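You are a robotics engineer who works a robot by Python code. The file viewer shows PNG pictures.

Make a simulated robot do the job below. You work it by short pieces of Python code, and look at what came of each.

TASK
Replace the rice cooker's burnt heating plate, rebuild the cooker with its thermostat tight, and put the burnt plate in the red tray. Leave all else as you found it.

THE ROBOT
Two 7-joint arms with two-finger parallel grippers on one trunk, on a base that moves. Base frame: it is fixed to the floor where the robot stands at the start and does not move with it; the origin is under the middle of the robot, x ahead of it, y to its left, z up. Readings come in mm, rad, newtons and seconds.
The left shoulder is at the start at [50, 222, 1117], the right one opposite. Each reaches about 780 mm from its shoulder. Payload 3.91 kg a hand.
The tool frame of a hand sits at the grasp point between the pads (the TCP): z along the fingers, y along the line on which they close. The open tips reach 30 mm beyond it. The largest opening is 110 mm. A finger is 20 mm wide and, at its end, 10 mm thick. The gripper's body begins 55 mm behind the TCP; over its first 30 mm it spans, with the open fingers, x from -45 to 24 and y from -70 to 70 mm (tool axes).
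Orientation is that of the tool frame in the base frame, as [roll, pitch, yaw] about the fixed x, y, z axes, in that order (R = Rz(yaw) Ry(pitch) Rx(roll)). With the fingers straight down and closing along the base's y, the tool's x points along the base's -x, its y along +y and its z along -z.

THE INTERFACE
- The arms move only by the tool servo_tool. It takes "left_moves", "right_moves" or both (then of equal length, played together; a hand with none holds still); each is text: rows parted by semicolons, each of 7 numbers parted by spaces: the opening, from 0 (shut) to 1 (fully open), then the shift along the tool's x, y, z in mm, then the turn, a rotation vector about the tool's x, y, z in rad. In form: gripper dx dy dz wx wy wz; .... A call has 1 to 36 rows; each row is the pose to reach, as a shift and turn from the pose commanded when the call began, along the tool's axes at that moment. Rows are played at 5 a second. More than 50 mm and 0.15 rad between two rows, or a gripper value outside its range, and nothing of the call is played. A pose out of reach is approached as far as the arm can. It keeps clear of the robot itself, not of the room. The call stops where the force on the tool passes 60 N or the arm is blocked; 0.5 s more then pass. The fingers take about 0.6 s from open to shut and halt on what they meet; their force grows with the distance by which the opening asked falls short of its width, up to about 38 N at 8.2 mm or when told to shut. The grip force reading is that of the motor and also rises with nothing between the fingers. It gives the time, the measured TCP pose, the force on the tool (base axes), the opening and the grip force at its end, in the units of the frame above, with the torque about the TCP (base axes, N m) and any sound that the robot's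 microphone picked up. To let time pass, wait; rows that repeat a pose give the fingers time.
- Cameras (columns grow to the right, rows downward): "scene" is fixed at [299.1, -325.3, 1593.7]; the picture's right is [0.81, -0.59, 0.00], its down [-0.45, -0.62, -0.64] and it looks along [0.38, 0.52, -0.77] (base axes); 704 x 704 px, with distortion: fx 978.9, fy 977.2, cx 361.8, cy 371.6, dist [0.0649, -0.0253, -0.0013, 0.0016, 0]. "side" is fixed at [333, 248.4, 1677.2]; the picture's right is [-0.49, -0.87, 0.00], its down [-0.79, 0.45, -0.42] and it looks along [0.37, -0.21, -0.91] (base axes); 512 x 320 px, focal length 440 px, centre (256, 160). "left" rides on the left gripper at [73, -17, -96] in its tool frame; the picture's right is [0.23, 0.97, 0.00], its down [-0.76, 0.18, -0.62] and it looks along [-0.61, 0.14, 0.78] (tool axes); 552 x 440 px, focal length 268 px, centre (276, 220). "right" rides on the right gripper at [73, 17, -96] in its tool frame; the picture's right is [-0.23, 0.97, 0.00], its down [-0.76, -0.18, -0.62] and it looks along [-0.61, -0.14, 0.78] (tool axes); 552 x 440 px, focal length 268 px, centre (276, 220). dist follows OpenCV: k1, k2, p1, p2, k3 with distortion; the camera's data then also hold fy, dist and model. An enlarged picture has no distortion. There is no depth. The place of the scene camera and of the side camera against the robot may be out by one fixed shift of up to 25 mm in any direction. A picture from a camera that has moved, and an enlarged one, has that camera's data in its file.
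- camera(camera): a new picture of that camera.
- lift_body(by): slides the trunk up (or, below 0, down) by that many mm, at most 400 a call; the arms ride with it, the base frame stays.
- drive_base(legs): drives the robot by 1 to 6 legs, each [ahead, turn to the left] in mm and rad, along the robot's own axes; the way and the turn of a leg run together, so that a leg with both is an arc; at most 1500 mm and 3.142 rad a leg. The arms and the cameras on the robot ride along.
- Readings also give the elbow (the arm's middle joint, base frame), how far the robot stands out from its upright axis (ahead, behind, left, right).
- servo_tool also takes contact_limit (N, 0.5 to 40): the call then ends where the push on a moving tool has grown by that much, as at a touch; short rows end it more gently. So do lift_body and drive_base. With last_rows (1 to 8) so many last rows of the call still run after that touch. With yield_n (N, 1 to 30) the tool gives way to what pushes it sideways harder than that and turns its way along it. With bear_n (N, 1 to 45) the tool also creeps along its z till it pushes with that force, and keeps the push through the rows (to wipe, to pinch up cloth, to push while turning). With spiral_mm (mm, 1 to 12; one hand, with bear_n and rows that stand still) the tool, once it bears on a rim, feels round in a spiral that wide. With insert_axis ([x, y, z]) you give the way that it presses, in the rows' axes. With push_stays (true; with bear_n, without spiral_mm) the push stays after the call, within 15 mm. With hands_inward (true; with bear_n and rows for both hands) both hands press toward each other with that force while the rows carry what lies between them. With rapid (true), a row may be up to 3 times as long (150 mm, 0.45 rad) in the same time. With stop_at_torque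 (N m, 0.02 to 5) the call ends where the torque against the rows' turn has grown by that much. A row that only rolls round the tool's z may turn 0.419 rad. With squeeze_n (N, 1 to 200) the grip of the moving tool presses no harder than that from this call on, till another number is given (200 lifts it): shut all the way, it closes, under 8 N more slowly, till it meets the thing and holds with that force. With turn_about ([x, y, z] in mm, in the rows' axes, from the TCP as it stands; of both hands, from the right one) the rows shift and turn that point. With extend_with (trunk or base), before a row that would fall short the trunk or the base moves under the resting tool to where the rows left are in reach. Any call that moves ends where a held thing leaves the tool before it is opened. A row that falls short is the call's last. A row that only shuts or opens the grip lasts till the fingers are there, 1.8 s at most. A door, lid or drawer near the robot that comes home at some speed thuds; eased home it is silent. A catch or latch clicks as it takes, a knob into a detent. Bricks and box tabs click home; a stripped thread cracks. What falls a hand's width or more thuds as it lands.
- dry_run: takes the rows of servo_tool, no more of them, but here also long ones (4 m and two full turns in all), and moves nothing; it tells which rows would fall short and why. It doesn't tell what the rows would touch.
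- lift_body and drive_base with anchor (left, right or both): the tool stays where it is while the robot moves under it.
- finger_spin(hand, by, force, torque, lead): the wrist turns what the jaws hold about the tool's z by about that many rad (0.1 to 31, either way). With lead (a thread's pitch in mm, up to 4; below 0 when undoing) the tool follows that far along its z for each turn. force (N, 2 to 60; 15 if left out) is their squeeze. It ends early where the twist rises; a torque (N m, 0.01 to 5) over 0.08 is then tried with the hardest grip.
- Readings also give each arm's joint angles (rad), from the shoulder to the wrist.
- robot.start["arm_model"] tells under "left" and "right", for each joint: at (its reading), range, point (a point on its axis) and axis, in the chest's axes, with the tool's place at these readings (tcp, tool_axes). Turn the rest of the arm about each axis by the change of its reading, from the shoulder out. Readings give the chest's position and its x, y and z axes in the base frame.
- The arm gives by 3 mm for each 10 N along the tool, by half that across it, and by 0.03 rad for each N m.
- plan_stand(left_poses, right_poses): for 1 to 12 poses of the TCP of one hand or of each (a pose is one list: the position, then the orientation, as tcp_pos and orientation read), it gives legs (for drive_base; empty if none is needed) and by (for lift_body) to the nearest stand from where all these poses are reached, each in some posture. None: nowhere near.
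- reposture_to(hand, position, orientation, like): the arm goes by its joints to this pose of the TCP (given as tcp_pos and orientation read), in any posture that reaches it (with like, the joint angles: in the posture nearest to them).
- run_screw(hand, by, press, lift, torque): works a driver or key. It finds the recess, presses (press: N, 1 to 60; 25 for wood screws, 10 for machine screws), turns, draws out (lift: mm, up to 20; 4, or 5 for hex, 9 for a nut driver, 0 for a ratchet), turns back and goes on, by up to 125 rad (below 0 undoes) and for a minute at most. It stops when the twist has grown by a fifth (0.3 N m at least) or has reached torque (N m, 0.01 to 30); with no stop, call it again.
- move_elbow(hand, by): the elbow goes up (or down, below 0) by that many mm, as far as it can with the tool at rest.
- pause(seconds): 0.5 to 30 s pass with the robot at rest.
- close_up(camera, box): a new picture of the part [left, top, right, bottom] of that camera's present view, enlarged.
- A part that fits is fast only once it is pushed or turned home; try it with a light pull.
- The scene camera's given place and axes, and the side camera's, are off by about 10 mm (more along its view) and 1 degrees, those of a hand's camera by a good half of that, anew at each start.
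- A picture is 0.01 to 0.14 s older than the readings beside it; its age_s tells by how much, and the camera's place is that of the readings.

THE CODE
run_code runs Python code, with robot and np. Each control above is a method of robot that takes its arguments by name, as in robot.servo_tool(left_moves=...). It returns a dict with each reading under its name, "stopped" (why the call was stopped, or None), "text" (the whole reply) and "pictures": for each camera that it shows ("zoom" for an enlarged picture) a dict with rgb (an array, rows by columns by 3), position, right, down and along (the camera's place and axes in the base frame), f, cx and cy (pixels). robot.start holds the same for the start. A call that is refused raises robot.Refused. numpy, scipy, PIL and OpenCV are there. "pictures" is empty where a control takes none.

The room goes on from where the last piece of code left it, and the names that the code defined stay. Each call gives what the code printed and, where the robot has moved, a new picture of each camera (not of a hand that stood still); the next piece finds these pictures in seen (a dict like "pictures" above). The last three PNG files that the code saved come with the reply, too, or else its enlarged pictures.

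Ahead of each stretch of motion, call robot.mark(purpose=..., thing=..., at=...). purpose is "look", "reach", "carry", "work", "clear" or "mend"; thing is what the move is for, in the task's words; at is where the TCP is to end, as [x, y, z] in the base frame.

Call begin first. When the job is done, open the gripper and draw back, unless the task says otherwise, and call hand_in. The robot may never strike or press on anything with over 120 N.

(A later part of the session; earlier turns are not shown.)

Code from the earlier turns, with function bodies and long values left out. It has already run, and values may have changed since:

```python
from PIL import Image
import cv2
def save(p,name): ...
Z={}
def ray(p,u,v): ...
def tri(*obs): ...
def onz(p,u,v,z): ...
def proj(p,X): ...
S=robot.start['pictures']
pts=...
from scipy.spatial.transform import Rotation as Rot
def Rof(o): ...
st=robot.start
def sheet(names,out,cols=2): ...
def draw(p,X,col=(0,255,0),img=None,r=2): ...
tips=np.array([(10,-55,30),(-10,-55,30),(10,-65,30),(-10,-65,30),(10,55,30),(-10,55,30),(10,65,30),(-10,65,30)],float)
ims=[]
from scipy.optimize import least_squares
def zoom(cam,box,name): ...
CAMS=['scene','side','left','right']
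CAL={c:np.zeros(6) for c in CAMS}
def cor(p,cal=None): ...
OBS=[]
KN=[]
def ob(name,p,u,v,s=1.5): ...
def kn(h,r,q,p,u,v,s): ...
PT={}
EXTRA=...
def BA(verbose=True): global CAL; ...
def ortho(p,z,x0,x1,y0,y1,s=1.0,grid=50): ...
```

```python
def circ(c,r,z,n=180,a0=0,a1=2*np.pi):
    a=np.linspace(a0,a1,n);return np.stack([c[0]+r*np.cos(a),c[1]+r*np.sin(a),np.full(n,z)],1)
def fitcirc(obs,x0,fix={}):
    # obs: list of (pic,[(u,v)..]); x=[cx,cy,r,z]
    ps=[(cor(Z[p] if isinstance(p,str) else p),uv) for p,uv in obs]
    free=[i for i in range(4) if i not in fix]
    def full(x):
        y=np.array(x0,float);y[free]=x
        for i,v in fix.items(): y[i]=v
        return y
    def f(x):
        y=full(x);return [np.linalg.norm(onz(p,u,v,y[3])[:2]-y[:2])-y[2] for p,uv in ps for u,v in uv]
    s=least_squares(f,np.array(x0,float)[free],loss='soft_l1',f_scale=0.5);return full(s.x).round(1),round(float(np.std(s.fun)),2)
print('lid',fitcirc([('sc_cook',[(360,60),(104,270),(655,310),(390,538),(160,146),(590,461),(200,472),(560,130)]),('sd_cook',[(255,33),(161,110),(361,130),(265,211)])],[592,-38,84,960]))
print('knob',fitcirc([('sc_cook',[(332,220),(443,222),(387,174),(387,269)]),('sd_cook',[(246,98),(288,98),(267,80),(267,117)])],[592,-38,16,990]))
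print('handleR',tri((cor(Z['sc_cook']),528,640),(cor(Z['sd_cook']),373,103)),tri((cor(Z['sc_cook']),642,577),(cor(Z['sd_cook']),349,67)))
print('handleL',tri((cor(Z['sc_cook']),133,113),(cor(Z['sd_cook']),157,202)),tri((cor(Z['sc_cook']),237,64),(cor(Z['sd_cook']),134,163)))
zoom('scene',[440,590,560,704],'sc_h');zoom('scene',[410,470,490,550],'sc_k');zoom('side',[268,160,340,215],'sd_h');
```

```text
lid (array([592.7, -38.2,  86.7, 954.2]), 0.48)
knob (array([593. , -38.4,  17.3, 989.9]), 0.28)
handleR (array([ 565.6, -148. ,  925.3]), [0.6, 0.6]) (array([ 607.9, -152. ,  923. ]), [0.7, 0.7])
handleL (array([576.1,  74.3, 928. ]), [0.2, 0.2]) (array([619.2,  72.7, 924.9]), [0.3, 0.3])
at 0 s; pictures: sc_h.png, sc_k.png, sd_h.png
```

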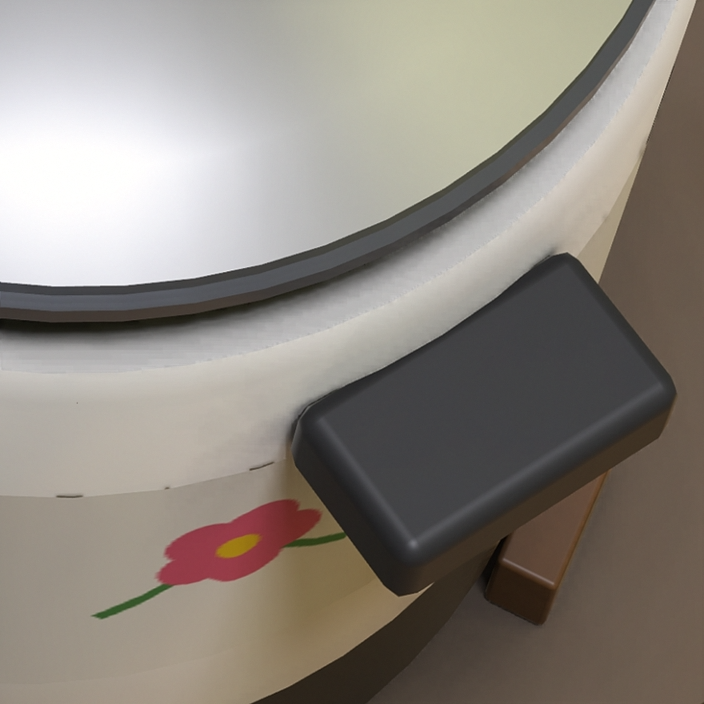

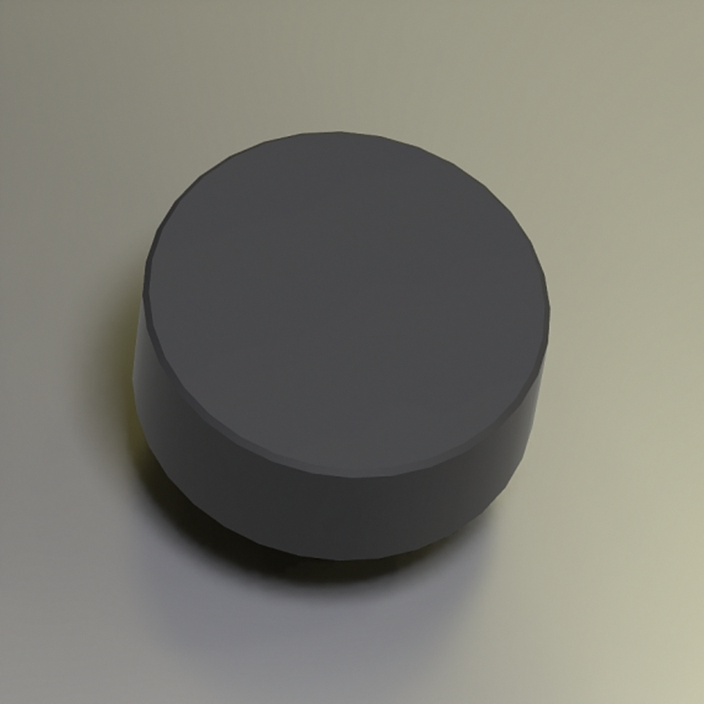

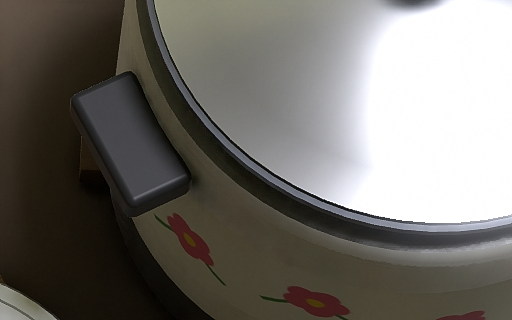

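```python
C0=np.array([592.8,-38.3])
fx={0:C0[0],1:C0[1]}
print('knob bottom',fitcirc([('sc_k',[(350,560),(200,505),(480,522)])],[*C0,17.3,975],{**fx,2:17.3}))
def zr(p,u,v,zs,c=C0): return [(z,round(float(np.linalg.norm(onz(cor(Z[p]),u,v,z)[:2]-c)),1)) for z in zs]
print('lid edge',zr('sc_h',50,286,[954,953]))
print('flange top',zr('sc_h',50,310,[953,952]))
print('flange bot',zr('sc_h',50,322,[951,950,949]))
print('shell top',zr('sc_h',50,373,[946,944,942,940,938]))
print('plate',fitcirc([('sc_plate',[(340,103),(59,340),(330,560),(130,480),(540,180)]),('sd_plate',[(255,40),(136,160),(373,150),(255,272)]),('l_plate',[(270,99),(80,225),(461,250),(290,377)])],[565,159,68,817]))
print('recess',fitcirc([('sc_plate',[(336,201),(188,325),(483,320),(335,446)]),('sd_plate',[(255,91),(191,155),(319,152),(255,216)]),('l_plate',[(270,174),(168,245),(375,255),(275,323)])],[565,159,36,817]))
print('plate bottom',fitcirc([('sc_plate',[(330,587),(140,520)]),('l_plate',[(270,75)])],[565.1,159.4,68.5,805],{0:565.1,1:159.4,2:68.5}))
AM=st['arm_model']
def fk(h,q):
    m=AM[h];R=np.eye(3);t=np.zeros(3);P=[]
    for i in range(7):
        a=np.array(m['axis'][i]);a/=np.linalg.norm(a);p=np.array(m['point'][i])
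        P.append(R@p+t)
        Ri=Rot.from_rotvec(a*(q[i]-m['at'][i])).as_matrix()
        t=t+R@(p-Ri@p);R=R@Ri
    return R@np.array(m['tcp'])+t,R@np.array(m['tool_axes']).T,P
def down(yaw): return Rof([np.pi,0,np.pi+yaw])
def pose(p,yaw): return [float(a) for a in p]+[np.pi,0,float((yaw+2*np.pi)%(2*np.pi)-np.pi)]
R_poses=[pose((593,-38,1000),0),pose((593,-120,1110),0),pose((593,-38,850),0),pose((735,-335,900),0),pose((640,-430,820),0),pose((550,-360,900),0)]
L_poses=[pose((593,14,850),0),pose((565,211,835),0),pose((715,345,830),0),pose((593,50,1100),0)]
print(robot.plan_stand(left_poses=L_poses,right_poses=R_poses)['text'])
```

```text
knob bottom (array([592.8, -38.3,  17.3, 977.2]), 0.37)
lid edge [(954, 86.4), (953, 86.0)]
flange top [(953, 89.1), (952, 88.6)]
flange bot [(951, 89.7), (950, 89.2), (949, 88.8)]
shell top [(946, 94.0), (944, 93.0), (942, 92.1), (940, 91.2), (938, 90.3)]
plate (array([564.8, 159.5,  67.7, 817. ]), 0.59)
recess (array([565.1, 159.4,  36.6, 816.5]), 0.24)
plate bottom (array([565.1, 159.4,  68.5, 804.2]), 0.42)
legs: [[225.0, 0.0]]
by: 0.0
at 0 s; pictures: scene, side
```

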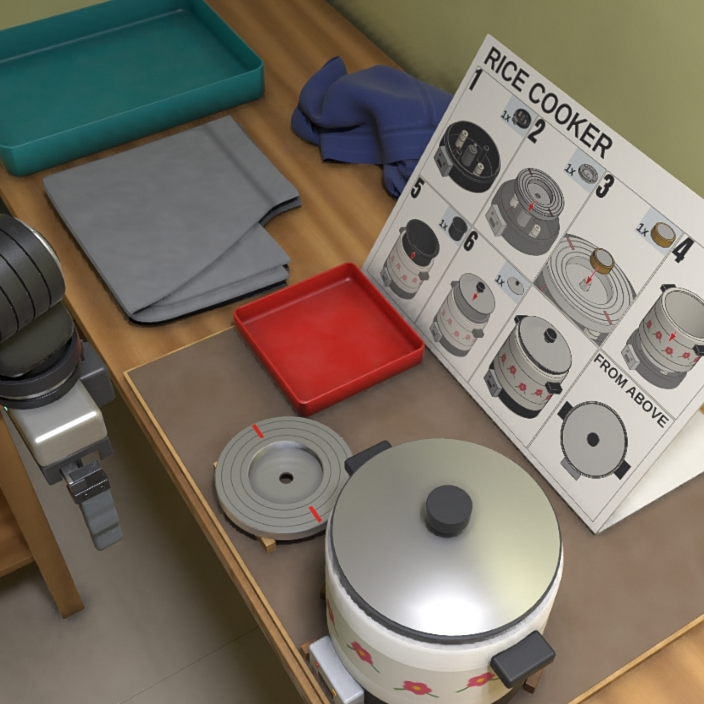

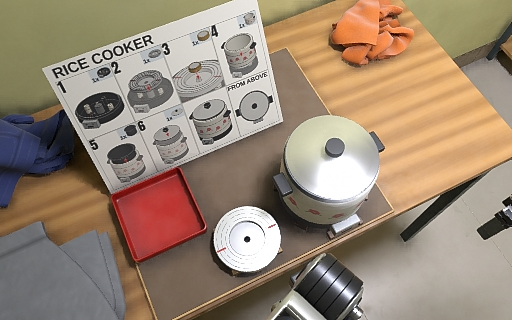

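```python
zoom('side',[280,0,512,220],'sd_right0');zoom('scene',[220,240,440,430],'sc_tray');zoom('side',[95,155,225,270],'sd_tray')
def brief(r,hands=('left','right')):
    print('t',r['clock'],'stopped:',r['stopped'])
    for h in hands:
        if h+'_tcp_pos' in r: print(' ',h,r[h+'_tcp_pos'],r[h+'_orientation'],'F',r[h+'_wrist_force'],'T',r[h+'_torque'],'w',r[h+'_width'],'g',r[h+'_finger_force'],'q',r.get(h+'_joint angles'))
    known=('clock','left_','right_','trunk','robot x','stands','chest')
    for l in r['text'].split('\n'):
        if not l.startswith(known): print('  >',l)
robot.mark(purpose='reach',thing='rice cooker lid',at=[553,-216,1108])
r=robot.lift_body(by=80);brief(r)
r=robot.drive_base(legs=[[210,0]]);brief(r);print(r['text'])
LAST=r
```

```text
t 1.5 stopped: None
  left [375.7, 150.7, 1075.7] [-3.141, 0.001, -3.14] F [0.0, -0.8, 0.5] T [-0.01, 0.01, 0.0] w 110.1 g 0.2 q [1.831, 0.787, -1.627, 2.046, -1.349, 1.602, -1.883]
  right [340.5, -215.7, 1107.6] [3.142, 0.0, -3.14] F [-0.1, 0.2, 1.0] T [-0.01, -0.02, -0.01] w 110.3 g 0.0 q [1.386, 0.944, -0.962, 2.169, -1.393, 2.009, -1.909]
t 3.4 stopped: None
  left [585.6, 152.0, 1076.9] [-3.141, 0.001, 3.141] F [-0.3, 0.1, -0.8] T [-0.04, 0.0, 0.02] w 110.1 g 0.1 q [1.833, 0.787, -1.625, 2.046, -1.347, 1.604, -1.883]
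  right [550.6, -217.9, 1108.5] [3.142, 0.0, 3.142] F [-0.1, -0.5, 0.0] T [-0.02, 0.06, 0.01] w 110.3 g 0.0 q [1.388, 0.944, -0.96, 2.169, -1.391, 2.011, -1.908]
clock: 3.4
left_tcp_pos: [585.6, 152.0, 1076.9]
left_orientation: [-3.141, 0.001, 3.141]
left_wrist_force: [-0.3, 0.1, -0.8]
left_torque: [-0.04, 0.0, 0.02]
left_width: 110.1
left_finger_force: 0.1
left_joint angles: [1.833, 0.787, -1.625, 2.046, -1.347, 1.604, -1.883]
left_elbow: [477.1, 420.6, 1248.8]
right_tcp_pos: [550.6, -217.9, 1108.5]
right_orientation: [3.142, 0.0, 3.142]
right_wrist_force: [-0.1, -0.5, 0.0]
right_torque: [-0.02, 0.06, 0.01]
right_width: 110.3
right_finger_force: 0.0
right_joint angles: [1.388, 0.944, -0.96, 2.169, -1.391, 2.011, -1.908]
right_elbow: [445.2, -453.5, 1173.8]
trunk travel left (down, up): [-438.0, 45.0]
robot x, y, heading: [209.0, 2.0, -0.002]
stands out: [420.0, 293.0, 479.0, 523.0]
chest position: [210.1, -0.1, 1194.7]
chest axes: [[1.0, -0.0014, -0.0005], [0.0014, 1.0, 0.0], [0.0005, 0.0, 1.0]]
at 3 s; pictures: scene, right, left, side, sd_right0.png, sc_tray.png, sd_tray.png
```

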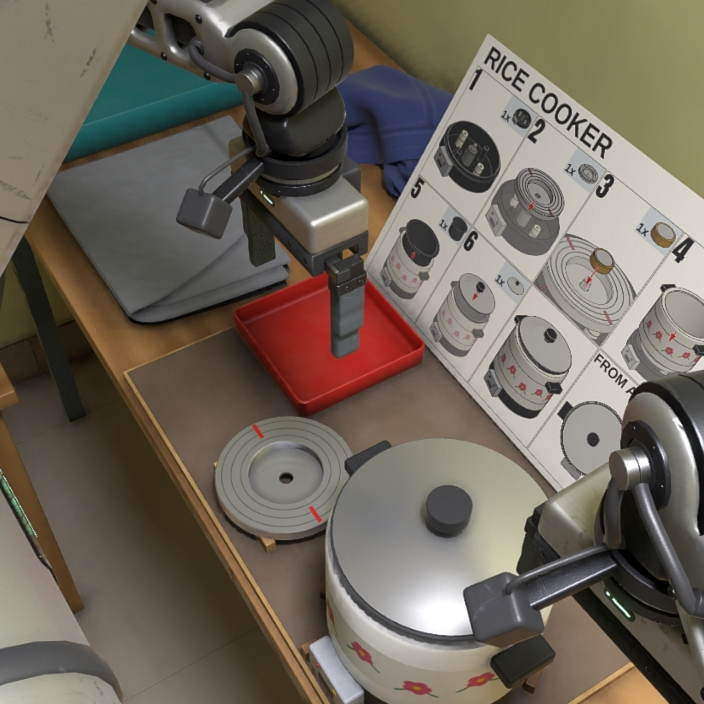

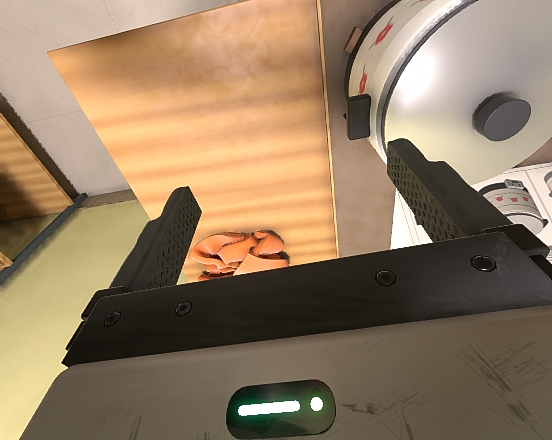

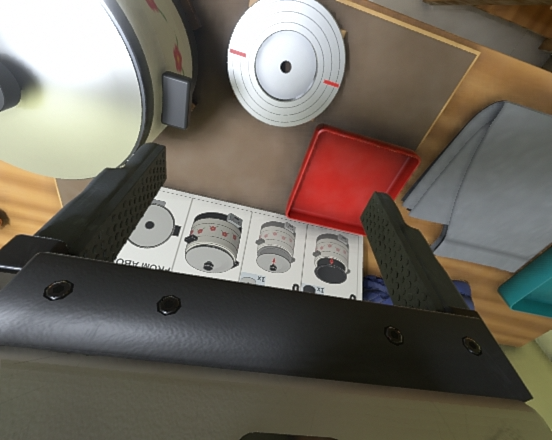

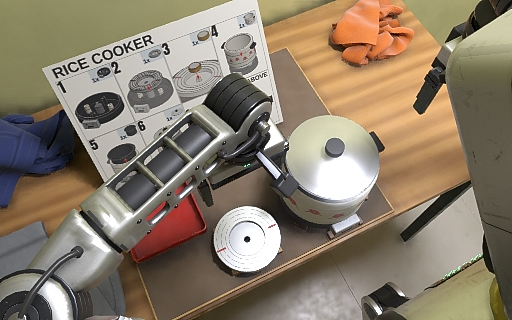

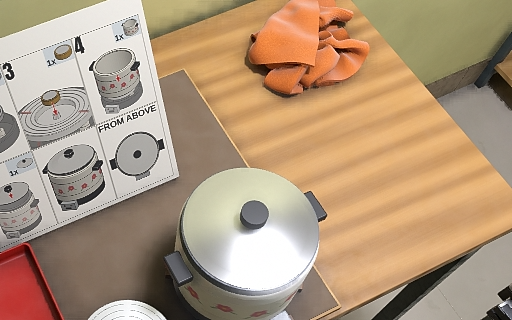

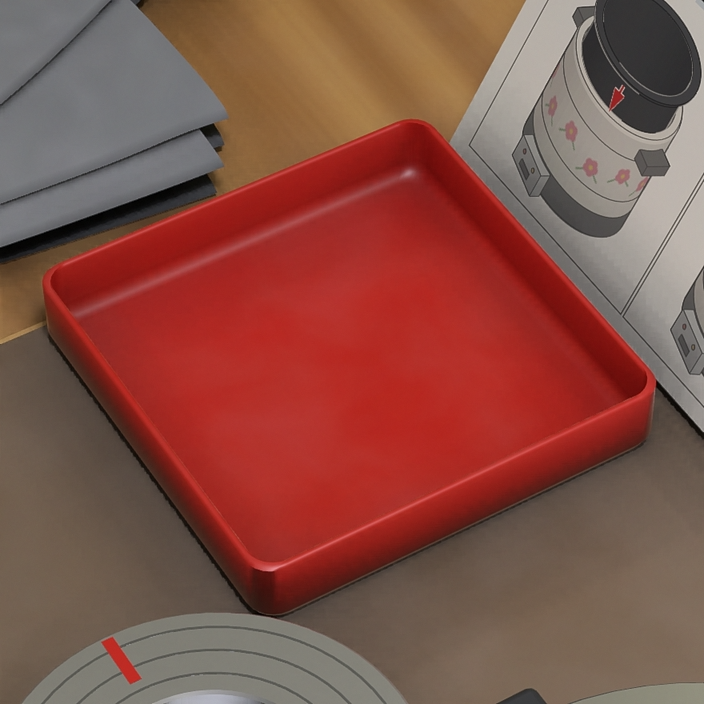

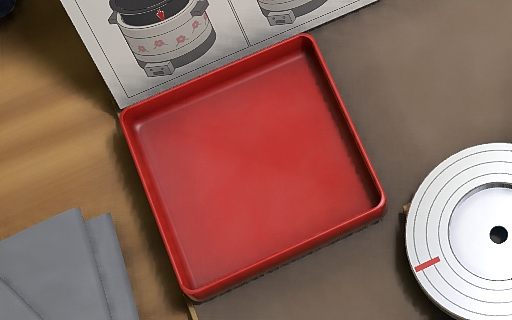

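```python
def keep(tag):
    for c,p in seen.items():
        q=dict(p);q['cam']=c;Z[c+'_'+tag]=q
keep('1');R1=LAST
zoom('left',[205,0,370,132],'l1_plate');zoom('right',[455,80,545,152],'r1_knob');zoom('right',[20,25,90,80],'r1_tc');zoom('right',[315,80,400,148],'r1_h')
zoom('scene',[305,300,385,380],'sc1_lg');zoom('side',[395,70,465,125],'sd1_rg')
sheet(['l1_plate','r1_knob','r1_tc','r1_h'],'s.png')
```

```text
at 3 s; pictures: sc1_lg.png, sd1_rg.png, s.png
```

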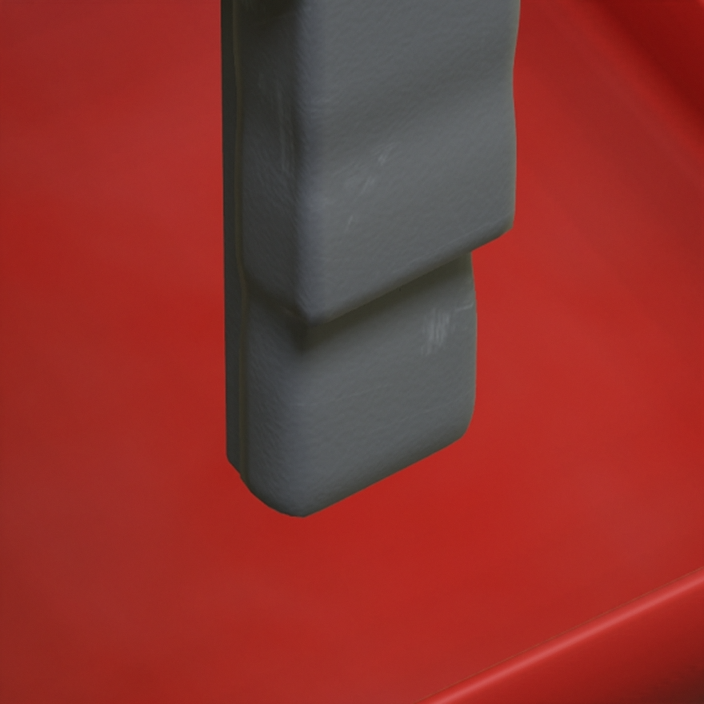

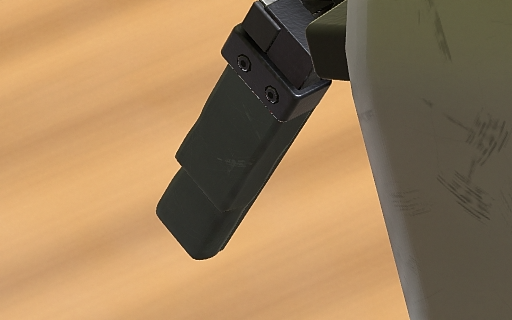

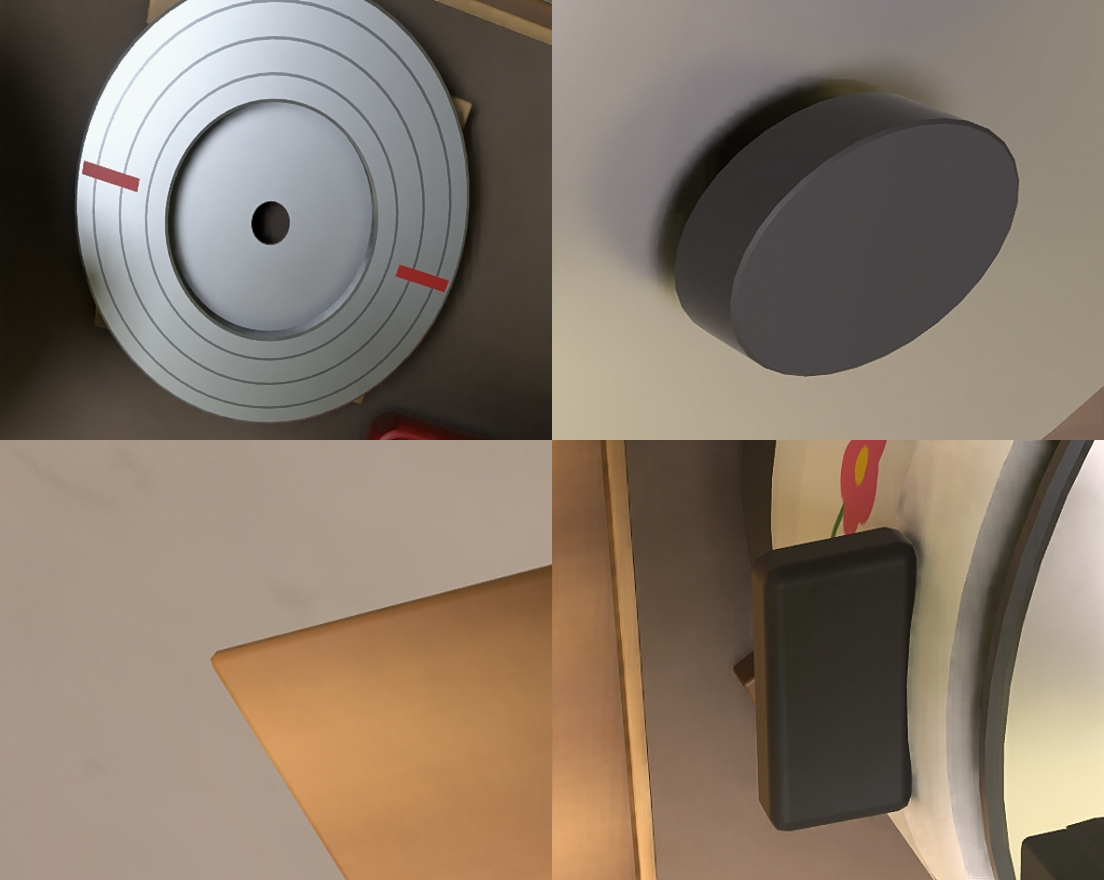

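```python
ob('hole','l1_plate',270.7,222.7,1);ob('redR_out','l1_plate',83,168,1);ob('redR_in','l1_plate',138.5,185,1);ob('redL_in','l1_plate',397,270.5,1);ob('redL_out','l1_plate',446.5,286,1)
ob('tc','r1_tc',210,214,3);ob('tc',S['right'],111.5,205,1)
kn('left',R1,(10,-55,30),'sc1_lg',227,463,8)
kn('right',R1,(10,65,30),'sd1_rg',193,263,4);kn('right',R1,(-10,65,30),'sd1_rg',152,211,4)
def circres(name,p,uv,rad,s):
    def e(P,cal):
        q=cor(Z[p],cal);c=P[name]
        return [(np.linalg.norm(onz(q,u,v,c[2])[:2]-c[:2])-rad)/s for u,v in uv]
    return e
EXTRA.append(circres('knob','r1_knob',[(178,305),(255,377),(467,185),(400,120),(400,308),(250,180)],17.4,0.4))
BA()
a=ortho(Z['right_1'],770,420,950,-600,-100,1.2);b=ortho(Z['sd_right0'],770,420,950,-600,-100,1.2)
sheet([a,b],'s.png')
print('tray',[tri((cor(Z['sc_tray']),*a),(cor(Z['sd_tray']),*b)) for a,b in [((262,570),(386,211)),((44,276),(192,298)),((416,119),(119,112)),((655,383),(310,34))]])
```

```text
scene [  3.047 -18.592  -7.14    0.001  -0.002  -0.026] [3.067 3.04  2.306 0.004 0.004 0.003]
side [ -6.735  -7.05  -11.128   0.011  -0.017  -0.012] [5.884 4.638 1.918 0.006 0.007 0.002]
left [ 1.403 -1.619  1.433  0.002  0.003 -0.004] [0.683 0.585 0.583 0.003 0.004 0.001]
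right [-5.81   3.749 -5.028  0.002 -0.003  0.007] [0.463 0.707 0.659 0.004 0.002 0.003]
bat [510.4 107.5 802. ] [0.9 0.9 1.1]
bc [ 472.7 -152.6  780.6] [1.5 1.1 2.8]
fl2 [530.4  30.5 883. ] [1.  0.8 1.5]
hole [564.5 160.1 805.9] [0.8 0.8 0.9]
knob [595.6 -36.6 986. ] [1.  1.1 1.7]
ledR [484.4 -18.3 810.5] [0.9 0.9 1.3]
ledY [482.8 -46.8 810.6] [0.9 0.9 1.3]
redL_in [566.8 207.4 817.3] [0.8 0.8 0.8]
redL_out [567.7 226.4 817.1] [0.8 0.9 0.8]
redR_in [562.3 112.9 817.3] [0.8 0.8 0.8]
redR_out [561.7  94.  817. ] [0.8 0.8 0.8]
tc [ 450.9 -524.1  773.1] [1.8 2.5 3.4]
[('knob', 'scene', [1.6, 1.0]), ('knob', 'side', [-3.3, 0.2])]
[ 0.4  0.1  0.1 -0.4 -0.4 -0.7 -0.3 -0.4  0.5 -0.5  0.3  0.8 -0.2 -0.7 -0.6  0.3 -0.1 -0.8  0.5  0.2 -0.4  0.1 -0.3  1.  -2.6 -0.9  2.   0.2  1.2
 -0.2]
tray [(array([621.7, 225.4, 813.1]), [3.1, 3.1]), (array([628.4, 375.3, 817. ]), [2.1, 2.1]), (array([786.2, 371.8, 813.7]), [1.2, 1.2]), (array([775.9, 215.8, 817.7]), [0.8, 0.8])]
at 3 s; pictures: s.png
```

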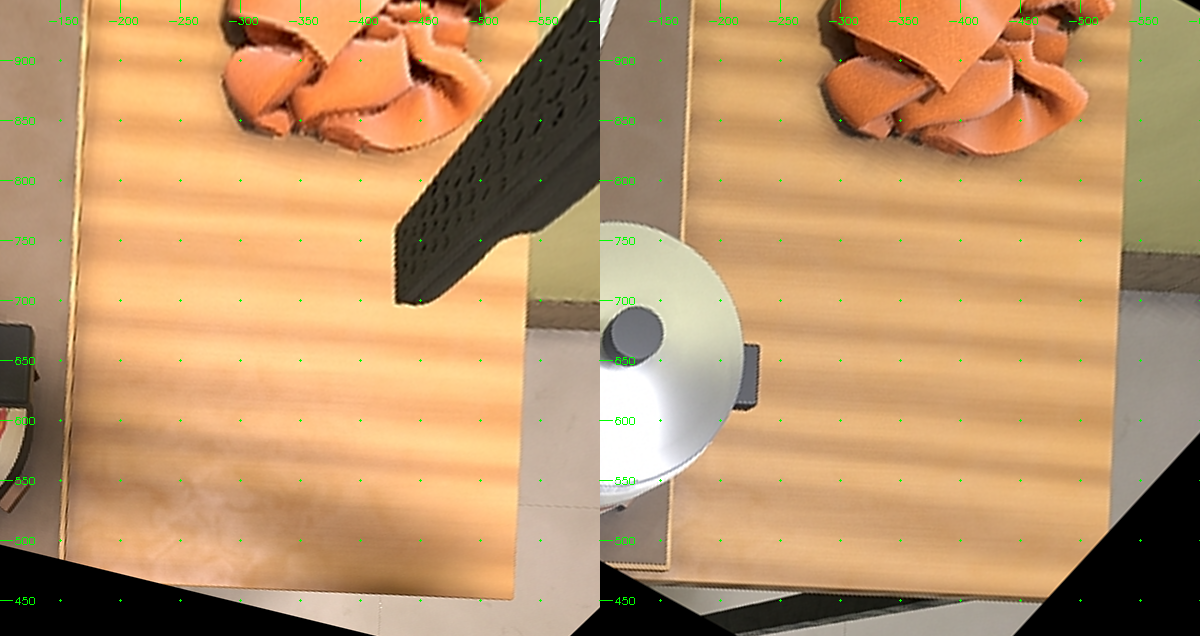

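```python
from scipy.spatial.transform import Slerp
def cur(h): return np.array(LAST[h+'_tcp_pos'],float),Rof(LAST[h+'_orientation'])
GR={'left':110.,'right':110.}
def dense(h,wps,blend):
    p0,R0=cur(h)
    V=[np.r_[p0,0,0,0,GR[h]]]
    for p,R,g in wps:
        if R is None: rv=V[-1][3:6]
        else:
            R=down(R) if np.isscalar(R) else R
            rv=Rot.from_matrix(R0.T@R).as_rotvec()
        V.append(np.r_[np.array(p,float),rv,V[-1][6] if g is None else g])
    V=np.array(V);W=np.array([1,1,1,330,330,330,0.3])
    L=lambda a,b:np.linalg.norm((a-b)*W)
    out=[V[0]]
    for i in range(1,len(V)-1):
        la,lb=L(V[i],V[i-1]),L(V[i],V[i+1])
        a=V[i]+(V[i-1]-V[i])*min(0.5,blend/max(la,1e-6));b=V[i]+(V[i+1]-V[i])*min(0.5,blend/max(lb,1e-6))
        for t in np.linspace(0,1,12): out.append((1-t)**2*a+2*t*(1-t)*V[i]+t*t*b)
    out.append(V[-1]);out=np.array(out)
    s=np.r_[0,np.cumsum(np.linalg.norm(np.diff(out,axis=0)*W,axis=1)+1e-9)]
    return out,s,p0,R0
def prof(n):
    v=np.array([min(1,(i+1)/3,(n-i)/3.5) for i in range(n)]);return np.cumsum(v)/v.sum()
def rows(left=None,right=None,step=40,blend=30,hold=0):
    D={h:dense(h,w,blend) for h,w in(('left',left),('right',right)) if w}
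    Lm=max(d[1][-1] for d in D.values());n=1
    while np.diff(np.r_[0,prof(n)]).max()*Lm>step: n+=1
    out={}
    for h,(V,s,p0,R0) in D.items():
        rr=[]
        for f in list(prof(n))+[1.0]*hold:
            v=np.array([np.interp(f*s[-1],s,V[:,k]) for k in range(7)])
            d=R0.T@(v[:3]-p0)
            rr.append('%.4f %.2f %.2f %.2f %.4f %.4f %.4f'%(min(1,max(0,v[6]/110)),*d,*v[3:6]))
        out[h+'_moves']='; '.join(rr)
    return out,{h:d[0][-1,6] for h,d in D.items()}
def go(left=None,right=None,step=40,blend=30,hold=0,quiet=False,**kw):
    global LAST
    m,g=rows(left,right,step,blend,hold)
    r=robot.servo_tool(**m,**kw);LAST={**LAST,**r};GR.update(g)
    if not quiet: brief(r,list(g))
    return r
def dry(left=None,right=None,step=45,blend=30):
    m,g=rows(left,right,step,blend);t=robot.dry_run(**m)['text'];print(t);return t
def grip(left=None,right=None,n=1,**kw):
    global LAST
    m={h+'_moves':'; '.join(['%.4f 0 0 0 0 0 0'%(g/110)]*n) for h,g in(('left',left),('right',right)) if g is not None}
    r=robot.servo_tool(**m,**kw);LAST={**LAST,**r}
    hs=[h for h,g in(('left',left),('right',right)) if g is not None]
    for h,g in(('left',left),('right',right)):
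        if g is not None: GR[h]=g
    brief(r,hs);return r
w=[((594,-37.5,1075),0,75),((594,-37.5,1040),0,62)]
dry(right=w)
robot.mark(purpose='reach',thing='rice cooker lid',at=[594,-37.5,1005])
r=go(right=w)
```

```text
every row is in reach
t 5.4 stopped: None
  right [595.0, -34.9, 1040.5] [3.142, 0.0, 3.142] F [-0.8, 0.3, -1.1] T [0.01, -0.04, 0.0] w 62.1 g 0.1 q [1.569, 0.389, -1.454, 1.848, -1.541, 1.682, -1.681]
  > right joints allow a turn about the tool's z of: [4.712, -1.222]
at 5 s; pictures: scene, right, side
```

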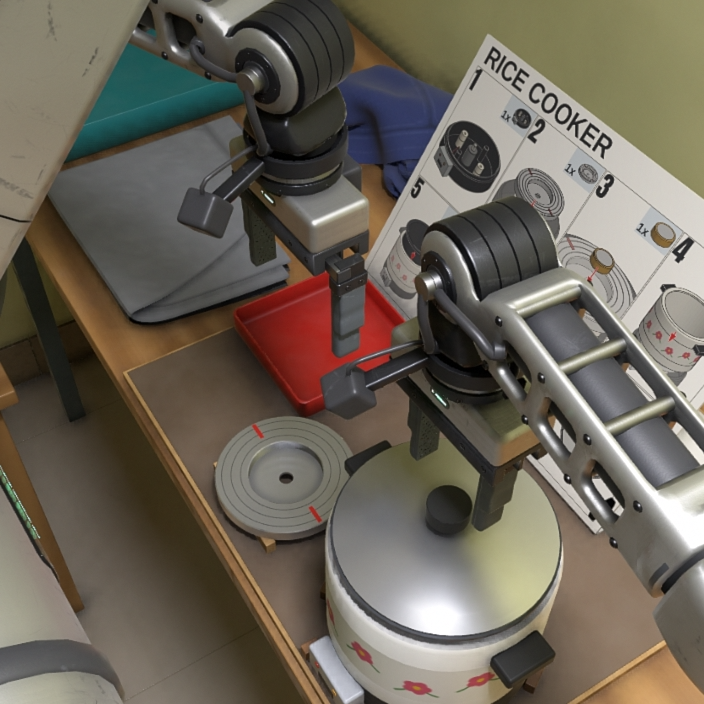

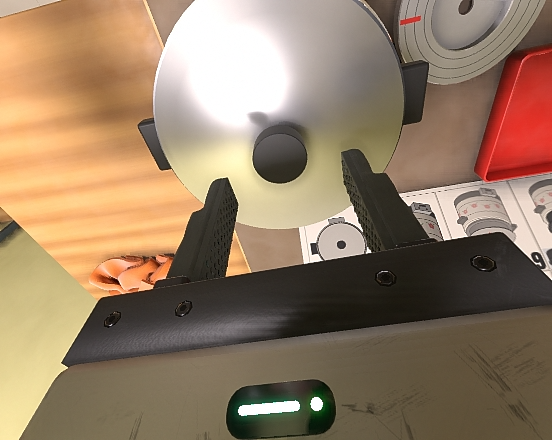

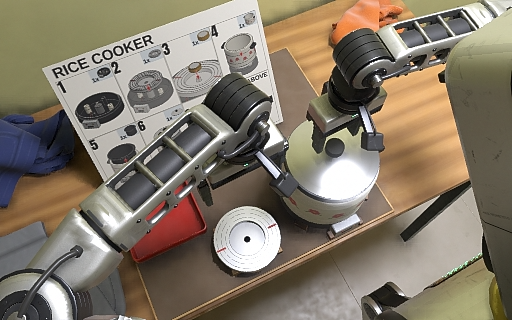

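```python
keep('2');R2=LAST
for h,rr,p in (('right',st,S['right']),('right',R1,Z['right_1']),('right',R2,Z['right_2']),('left',st,S['left']),('left',R1,Z['left_1'])):
    R=Rof(rr[h+'_orientation'])
    t,_,_=fk(h,rr[h+'_joint angles'])
    print(h,rr[h+'_tcp_pos'],p['position'],R.T@(p['position']-rr[h+'_tcp_pos']), np.array(rr['chest axes']).T@t+rr['chest position'])
print(LAST['text'])
zoom('right',[235,115,330,191],'r2_knob');zoom('right',[390,0,490,80],'r2_plate')
zoom('right',[190,160,260,216],'r2_f1');zoom('right',[320,135,390,191],'r2_f2')
sheet(['r2_knob','r2_plate','r2_f1','r2_f2'],'s.png')
import os
for n in ['r2_knob','r2_plate','r2_f1','r2_f2']: os.remove(n+'.png')
```

```text
right [342.9, -215.8, 1028.5] [ 268.5 -198.1 1124.8] [ 74.372  17.779 -96.307] [ 340.639 -215.884 1028.769]
right [550.6, -217.9, 1108.5] [ 480.  -199.5 1203.3] [ 70.592  18.39  -94.807] [ 551.114 -216.508 1107.707]
right [595.0, -34.9, 1040.5] [ 522.3  -17.7 1135.9] [ 72.693  17.191 -95.407] [ 594.738  -35.1   1039.457]
left [374.4, 151.9, 996.2] [ 301.4  135.4 1093.1] [ 72.929 -16.441 -96.963] [374.411 151.024 996.621]
left [585.6, 152.0, 1076.9] [ 513.6  134.7 1171.3] [ 71.895 -17.399 -94.462] [ 584.458  150.691 1075.547]
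clock: 5.4
left_tcp_pos: [585.9, 152.2, 1077.2]
left_orientation: [-3.141, 0.001, 3.141]
left_wrist_force: [-0.8, -0.2, 0.5]
left_torque: [-0.01, -0.03, -0.03]
left_width: 110.1
left_finger_force: 0.2
left_joint angles: [1.833, 0.787, -1.625, 2.046, -1.347, 1.604, -1.883]
left_elbow: [479.5, 418.5, 1252.4]
right_tcp_pos: [595.0, -34.9, 1040.5]
right_orientation: [3.142, 0.0, 3.142]
right_wrist_force: [-0.8, 0.3, -1.1]
right_torque: [0.01, -0.04, 0.0]
right_width: 62.1
right_finger_force: 0.1
right_joint angles: [1.569, 0.389, -1.454, 1.848, -1.541, 1.682, -1.681]
right_elbow: [541.4, -314.6, 1196.7]
right joints allow a turn about the tool's z of: [4.712, -1.222]
trunk travel left (down, up): [-438.0, 45.0]
robot x, y, heading: [209.9, 1.5, -0.004]
stands out: [429.0, 293.0, 479.0, 373.0]
chest position: [210.4, -0.1, 1194.8]
chest axes: [[1.0, -0.0014, 0.0], [0.0014, 1.0, -0.0001], [0.0, 0.0001, 1.0]]
at 5 s; pictures: s.png
```

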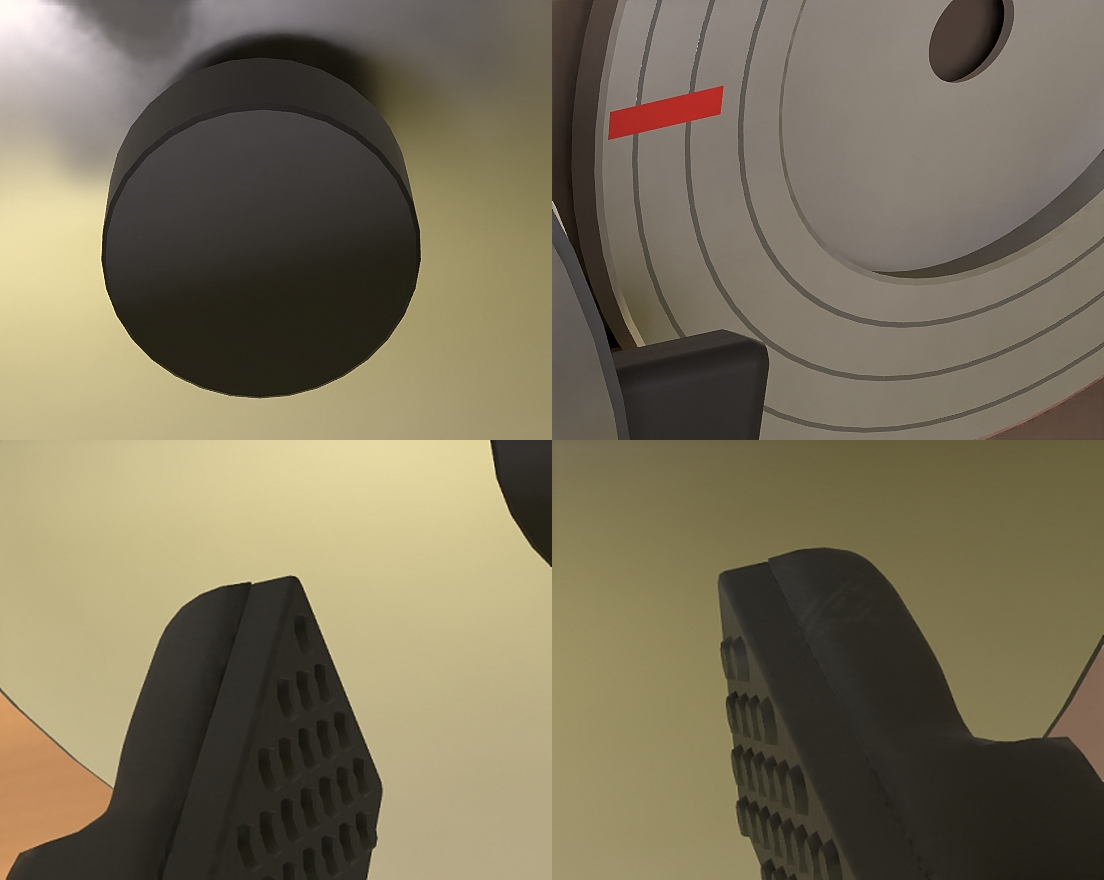

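```python
OFF={'left':np.array([73,-17,-96.]),'right':np.array([73,17,-96.])}
def meas(h,r):
    t,_,_=fk(h,r[h+'_joint angles']);t=np.array(r['chest axes']).T@t+r['chest position']
    return 0.7*t+0.3*np.array(r[h+'_tcp_pos'])
def fixpic(p,tcp,R): p['position']=np.array(tcp)+R@OFF[p['cam']];p['tcp']=np.array(tcp);p['R']=R
T0={'right':np.array([341.1,-215.7,1028.7]),'left':np.array([374.4,151.3,996.6])}
T1={'right':np.array([551.3,-216.2,1107.9]),'left':np.array([584.9,151.1,1075.8])}
T2={'right':np.array([594.8,-35.4,1039.6])}
for c in('left','right'): fixpic(S[c],T0[c],Rof(st[c+'_orientation']))
for n,p in Z.items():
    c=p['cam']
    if c in OFF:
        T,rr=(T0,st) if n[1]=='_' else (T1,R1) if (n[1]=='1' or n.endswith('t_1')) else (T2,R2)
        fixpic(p,T[c],Rof(rr[c+'_orientation']))
KN.clear()
def kn2(T,rr,h,q,p,u,v,s): KN.append((T+Rof(rr[h+'_orientation'])@np.array(q,float),Z[p],u,v,s))
kn2(T0['left'],st,'left',(10,-65,30),'sc_lg',366,664,8);kn2(T0['left'],st,'left',(-10,-65,30),'sc_lg',484,606,8)
kn2(T0['right'],st,'right',(10,65,30),'sd_rg',386,254,5);kn2(T0['right'],st,'right',(-10,65,30),'sd_rg',347,204,5)
for q,p,u,v in [((10,-55,30),'l_f1',386,143),((-10,-55,30),'l_f1',391,376),((10,55,30),'l_f2',238,109),((-10,55,30),'l_f2',135,296)]: kn2(T0['left'],st,'left',q,p,u,v,6)
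for q,p,u,v in [((10,-55,30),'r_f1',335,108),((-10,-55,30),'r_f1',428,289),((10,55,30),'r_f2',155,112),((-10,55,30),'r_f2',150,338)]: kn2(T0['right'],st,'right',q,p,u,v,6)
kn2(T1['left'],R1,'left',(10,-55,30),'sc1_lg',227,463,8)
kn2(T1['right'],R1,'right',(10,65,30),'sd1_rg',193,263,4);kn2(T1['right'],R1,'right',(-10,65,30),'sd1_rg',152,211,4)
for q,p,u,v in [((10,-31,30),'r2_f1',297,133),((-10,-31,30),'r2_f1',383,347),((10,31,30),'r2_f2',166,132)]: kn2(T2['right'],R2,'right',q,p,u,v,6)
ob('redR_out','r2_plate',57.5,126,2);ob('redR_in','r2_plate',170,100,2)
EXTRA[:]=EXTRA[:1]
def circres2(name,obs,s):
    def e(P,cal):
        c=P[name];rr=[]
        for p,uv in obs:
            q=cor(Z[p],cal);rr+=[np.linalg.norm(onz(q,u,v,c[2])[:2]-c[:2]) for u,v in uv]
        rr=np.array(rr);return (rr-rr.mean())/s
    return e
KOBS=[('r1_knob',[(180,305),(255,376),(466,185),(400,124),(400,308),(252,182)]),('r2_knob',[(105,255),(417,250),(262,110),(262,397)]),('sc_k',[(149,295),(547,312),(335,132),(357,471)])]
EXTRA.append(circres2('knob',KOBS,0.4))
BA()
print(fitcirc(KOBS,[594,-37,17,988]))
POS={'left':T1['left'].copy(),'right':T2['right'].copy()}
def cur(h): return POS[h].copy(),Rof(LAST[h+'_orientation'])
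def upd(r,targets={}):
    global LAST
    LAST={**LAST,**r}
    for h in('left','right'):
        m=meas(h,LAST);pred=np.array(targets[h],float) if h in targets else POS[h]
        if np.linalg.norm(m-pred)>3 or (r['stopped'] and h in targets): POS[h]=m
        else: POS[h]=0.65*pred+0.35*m if h in targets else 0.85*pred+0.15*m
def go(left=None,right=None,step=40,blend=30,hold=0,quiet=False,**kw):
    m,g=rows(left,right,step,blend,hold)
    r=robot.servo_tool(**m,**kw);GR.update(g)
    upd(r,{h:w[-1][0] for h,w in(('left',left),('right',right)) if w})
    if not quiet: brief(r,list(g));print('  est',{h:POS[h].round(1).tolist() for h in g})
    return r
def grip(left=None,right=None,n=1,**kw):
    G={h:g for h,g in(('left',left),('right',right)) if g is not None}
    r=robot.servo_tool(**{h+'_moves':'; '.join(['%.4f 0 0 0 0 0 0'%(g/110)]*n) for h,g in G.items()},**kw);upd(r);GR.update(G)
    brief(r,list(G));return r
def zoom(cam,box,name,sv=False):
    r=robot.close_up(camera=cam,box=[int(b) for b in box]); p=r['pictures']['zoom']; p['cam']=cam; Z[name]=p
    if cam in OFF: fixpic(p,*cur(cam))
    if sv: save(p,name+'.png')
    return p
def snap(cam,name):
    p=robot.camera(camera=cam)['pictures'][cam];p['cam']=cam;Z[name]=p
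    if cam in OFF: fixpic(p,*cur(cam))
    return p
def zat(cam,X,rad,name,sv=False):
    p=cor(snap(cam,'tmp'));u,v=proj(p,X)[0];d=(np.array(X)-p['position'])@p['along'];s=rad*p['f']/d
    H,W=p['rgb'].shape[:2];sx=min(s*W/H,W/2);sy=min(s,H/2)
    u=np.clip(u,sx,W-sx);v=np.clip(v,sy,H-sy)
    return zoom(cam,[u-sx,v-sy,u+sx,v+sy],name,sv)
```

```text
Traceback (most recent call last):
  File "code17", line 15, in <module>
    fixpic(p,T[c],Rof(rr[c+'_orientation']))
             ~^^^
KeyError: 'left'
at 5 s; pictures: none, as the robot has not moved
```

```python
T2['left']=T1['left']
for n,p in Z.items():
    c=p['cam']
    if c in OFF:
        T,rr=(T0,st) if n[1]=='_' else (T1,R1) if (n[1]=='1' or n.endswith('t_1')) else (T2,R2)
        fixpic(p,T[c],Rof(rr[c+'_orientation']))
KN.clear()
def kn2(T,rr,h,q,p,u,v,s): KN.append((T+Rof(rr[h+'_orientation'])@np.array(q,float),Z[p],u,v,s))
kn2(T0['left'],st,'left',(10,-65,30),'sc_lg',366,664,8);kn2(T0['left'],st,'left',(-10,-65,30),'sc_lg',484,606,8)
kn2(T0['right'],st,'right',(10,65,30),'sd_rg',386,254,5);kn2(T0['right'],st,'right',(-10,65,30),'sd_rg',347,204,5)
for q,p,u,v in [((10,-55,30),'l_f1',386,143),((-10,-55,30),'l_f1',391,376),((10,55,30),'l_f2',238,109),((-10,55,30),'l_f2',135,296)]: kn2(T0['left'],st,'left',q,p,u,v,6)
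for q,p,u,v in [((10,-55,30),'r_f1',335,108),((-10,-55,30),'r_f1',428,289),((10,55,30),'r_f2',155,112),((-10,55,30),'r_f2',150,338)]: kn2(T0['right'],st,'right',q,p,u,v,6)
kn2(T1['left'],R1,'left',(10,-55,30),'sc1_lg',227,463,8)
kn2(T1['right'],R1,'right',(10,65,30),'sd1_rg',193,263,4);kn2(T1['right'],R1,'right',(-10,65,30),'sd1_rg',152,211,4)
for q,p,u,v in [((10,-31,30),'r2_f1',297,133),((-10,-31,30),'r2_f1',383,347),((10,31,30),'r2_f2',166,132)]: kn2(T2['right'],R2,'right',q,p,u,v,6)
ob('redR_out','r2_plate',57.5,126,2);ob('redR_in','r2_plate',170,100,2)
EXTRA[:]=EXTRA[:1]
def circres2(name,obs,s):
    def e(P,cal):
        c=P[name];rr=[]
        for p,uv in obs:
            q=cor(Z[p],cal);rr+=[np.linalg.norm(onz(q,u,v,c[2])[:2]-c[:2]) for u,v in uv]
        rr=np.array(rr);return (rr-rr.mean())/s
    return e
KOBS=[('r1_knob',[(180,305),(255,376),(466,185),(400,124),(400,308),(252,182)]),('r2_knob',[(105,255),(417,250),(262,110),(262,397)]),('sc_k',[(149,295),(547,312),(335,132),(357,471)])]
EXTRA.append(circres2('knob',KOBS,0.4))
BA()
print(fitcirc(KOBS,[594,-37,17,988]))
POS={'left':T1['left'].copy(),'right':T2['right'].copy()}
def cur(h): return POS[h].copy(),Rof(LAST[h+'_orientation'])
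def upd(r,targets={}):
    global LAST
    LAST={**LAST,**r}
    for h in('left','right'):
        m=meas(h,LAST);pred=np.array(targets[h],float) if h in targets else POS[h]
        if np.linalg.norm(m-pred)>3 or (r['stopped'] and h in targets): POS[h]=m
        else: POS[h]=0.65*pred+0.35*m if h in targets else 0.85*pred+0.15*m
def go(left=None,right=None,step=40,blend=30,hold=0,quiet=False,**kw):
    m,g=rows(left,right,step,blend,hold)
    r=robot.servo_tool(**m,**kw);GR.update(g)
    upd(r,{h:w[-1][0] for h,w in(('left',left),('right',right)) if w})
    if not quiet: brief(r,list(g));print('  est',{h:POS[h].round(1).tolist() for h in g})
    return r
def grip(left=None,right=None,n=1,**kw):
    G={h:g for h,g in(('left',left),('right',right)) if g is not None}
    r=robot.servo_tool(**{h+'_moves':'; '.join(['%.4f 0 0 0 0 0 0'%(g/110)]*n) for h,g in G.items()},**kw);upd(r);GR.update(G)
    brief(r,list(G));return r
def zoom(cam,box,name,sv=False):
    r=robot.close_up(camera=cam,box=[int(b) for b in box]); p=r['pictures']['zoom']; p['cam']=cam; Z[name]=p
    if cam in OFF: fixpic(p,*cur(cam))
    if sv: save(p,name+'.png')
    return p
def snap(cam,name):
    p=robot.camera(camera=cam)['pictures'][cam];p['cam']=cam;Z[name]=p
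    if cam in OFF: fixpic(p,*cur(cam))
    return p
def zat(cam,X,rad,name,sv=False):
    p=cor(snap(cam,'tmp'));u,v=proj(p,X)[0];d=(np.array(X)-p['position'])@p['along'];s=rad*p['f']/d
    H,W=p['rgb'].shape[:2];sx=min(s*W/H,W/2);sy=min(s,H/2)
    u=np.clip(u,sx,W-sx);v=np.clip(v,sy,H-sy)
    return zoom(cam,[u-sx,v-sy,u+sx,v+sy],name,sv)
```

```text
scene [  2.674 -16.495  -0.948   0.001  -0.003  -0.025] [2.253 1.953 2.08  0.003 0.003 0.003]
side [-12.152  -7.321  -7.357   0.009  -0.009  -0.014] [5.061 4.562 1.695 0.005 0.006 0.002]
left [ 2.465 -0.748  1.187  0.004 -0.001 -0.007] [0.582 0.476 0.532 0.002 0.003 0.001]
right [-5.304  3.19  -6.092  0.005 -0.003  0.011] [0.388 0.468 0.577 0.003 0.002 0.001]
bat [508.7 106.5 804.4] [0.8 0.7 1.1]
bc [ 470.6 -152.7  782.4] [1.4 1.1 2.7]
fl2 [528.8  30.5 885.1] [0.9 0.7 1.5]
hole [562.6 158.8 807.9] [0.6 0.6 0.8]
knob [591.3 -37.8 990.9] [0.4 0.3 0.7]
ledR [482.8 -18.4 813.6] [0.7 0.7 1.2]
ledY [481.2 -46.6 813.9] [0.7 0.7 1.2]
redL_in [564.8 205.8 819. ] [0.6 0.6 0.7]
redL_out [565.7 224.7 818.9] [0.6 0.6 0.7]
redR_in [560.6 111.9 819.1] [0.5 0.5 0.7]
redR_out [559.9  93.  818.8] [0.5 0.5 0.7]
tc [ 446.1 -520.6  774.4] [0.9 2.4 3.3]
[]
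[ 0.3  0.1  0.1 -0.6  0.3  0.1  0.4  0.3  0.4 -0.7  0.2  0.6  0.3 -0.  -0.3  1.  -0.4 -0.2  0.3  0.8 -1.  -0.5 -0.5  0.4 -1.4 -1.1  0.7  0.1 -0.1
 -0.4  0.6 -0.5  1.3  1.  -1.8 -0.8]
(array([591.4, -37.8,  16.6, 990.9]), 0.19)
at 5 s; pictures: none, as the robot has not moved
```

```python
C0=np.array([591.4,-37.8])
robot.mark(purpose='reach',thing='rice cooker lid',at=[*C0,1006])
r=go(right=[((*C0,1025),0,55),((*C0,1006),0,50)],step=15)
r=grip(right=0)
LIDG=POS['right'].copy();print(LIDG)
```

```text
t 6.6 stopped: None
  right [592.5, -39.3, 1008.0] [3.142, 0.0, 3.142] F [-0.2, -0.1, 0.6] T [0.03, -0.02, 0.02] w 51.1 g 0.1 q [1.511, 0.407, -1.499, 1.871, -1.607, 1.632, -1.679]
  > right joints allow a turn about the tool's z of: [4.712, -1.222]
  est {'right': [591.7, -38.2, 1006.3]}
t 7.6 stopped: None
  right [592.5, -39.3, 1008.0] [3.14, 0.0, 3.142] F [0.0, -0.5, -0.1] T [0.0, -0.01, 0.0] w 32.9 g 38.1 q [1.511, 0.408, -1.499, 1.873, -1.609, 1.63, -1.679]
  > right joints allow a turn about the tool's z of: [4.712, -1.222]
[ 591.767  -38.278 1006.442]
at 8 s; pictures: scene, right, side
```

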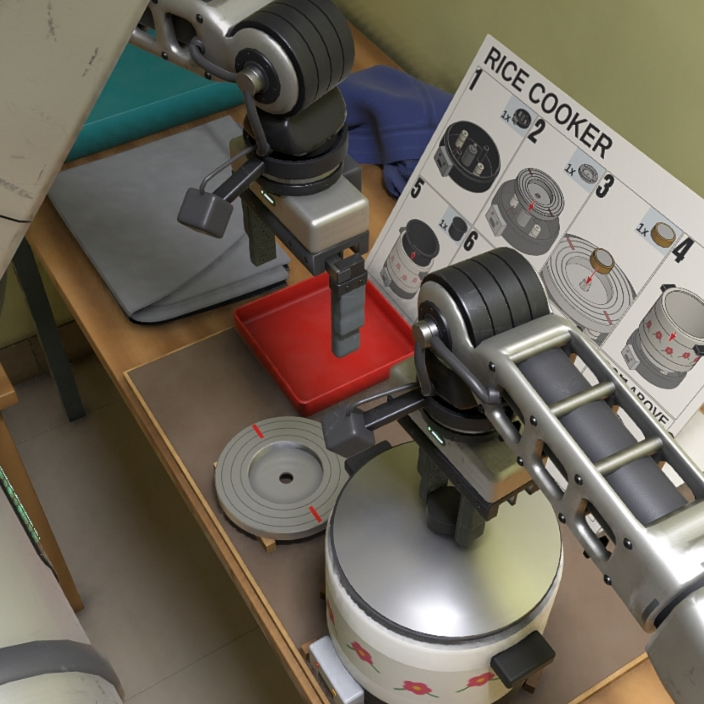

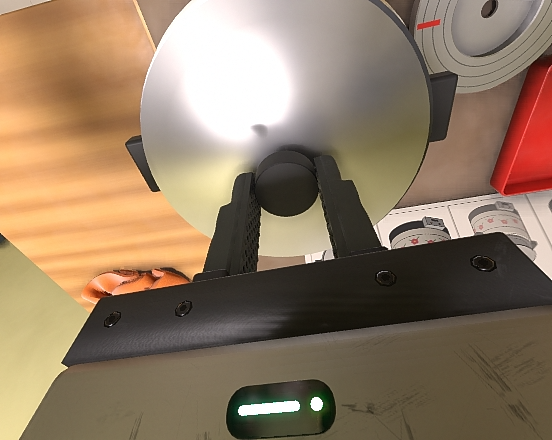

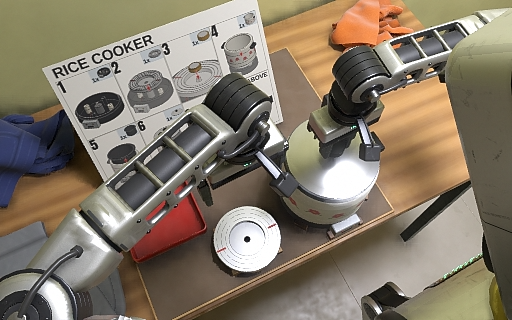

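```python
LIDP=np.array([738.,-262.])
w=[((*POS['right'][:2],1055),0,None),((*LIDP,1040),0,None),((*LIDP,850),0,None)]
t=dry(right=w)
assert 'every row' in t
robot.mark(purpose='carry',thing='rice cooker lid',at=[*LIDP,830])
r=go(right=w,blend=50)
if not r['stopped']:
    r=go(right=[((*LIDP,815),0,None)],step=4,contact_limit=3)
```

```text
every row is in reach
t 11.1 stopped: None
  right [738.1, -261.0, 850.5] [3.14, 0.0, 3.142] F [0.5, -0.2, -1.9] T [-0.05, 0.03, -0.01] w 32.9 g 37.8 q [1.248, 0.674, -1.555, 1.216, -1.745, 1.309, -2.576]
  > right joints allow a turn about the tool's z of: [5.585, -0.349]
  est {'right': [737.9, -261.8, 849.9]}
t 12.8 stopped: stopped in row 6 (right hand): the force on the tool changed by as much as was asked; the commanded pose now lies on the row's line, as far along as the tool got
  right [737.2, -263.1, 838.3] [3.14, 0.0, 3.142] F [1.5, 0.0, -2.3] T [0.0, -0.02, 0.02] w 32.9 g 37.9 q [1.229, 0.663, -1.559, 1.194, -1.751, 1.286, -2.587]
  > right joints allow a turn about the tool's z of: [5.585, -0.349]
  > stopped in row 6 (right hand): the force on the tool changed by as much as was asked; the commanded pose now lies on the row's line, as far along as the tool got
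  est {'right': [737.4, -262.0, 838.1]}
at 13 s; pictures: scene, right, side
```

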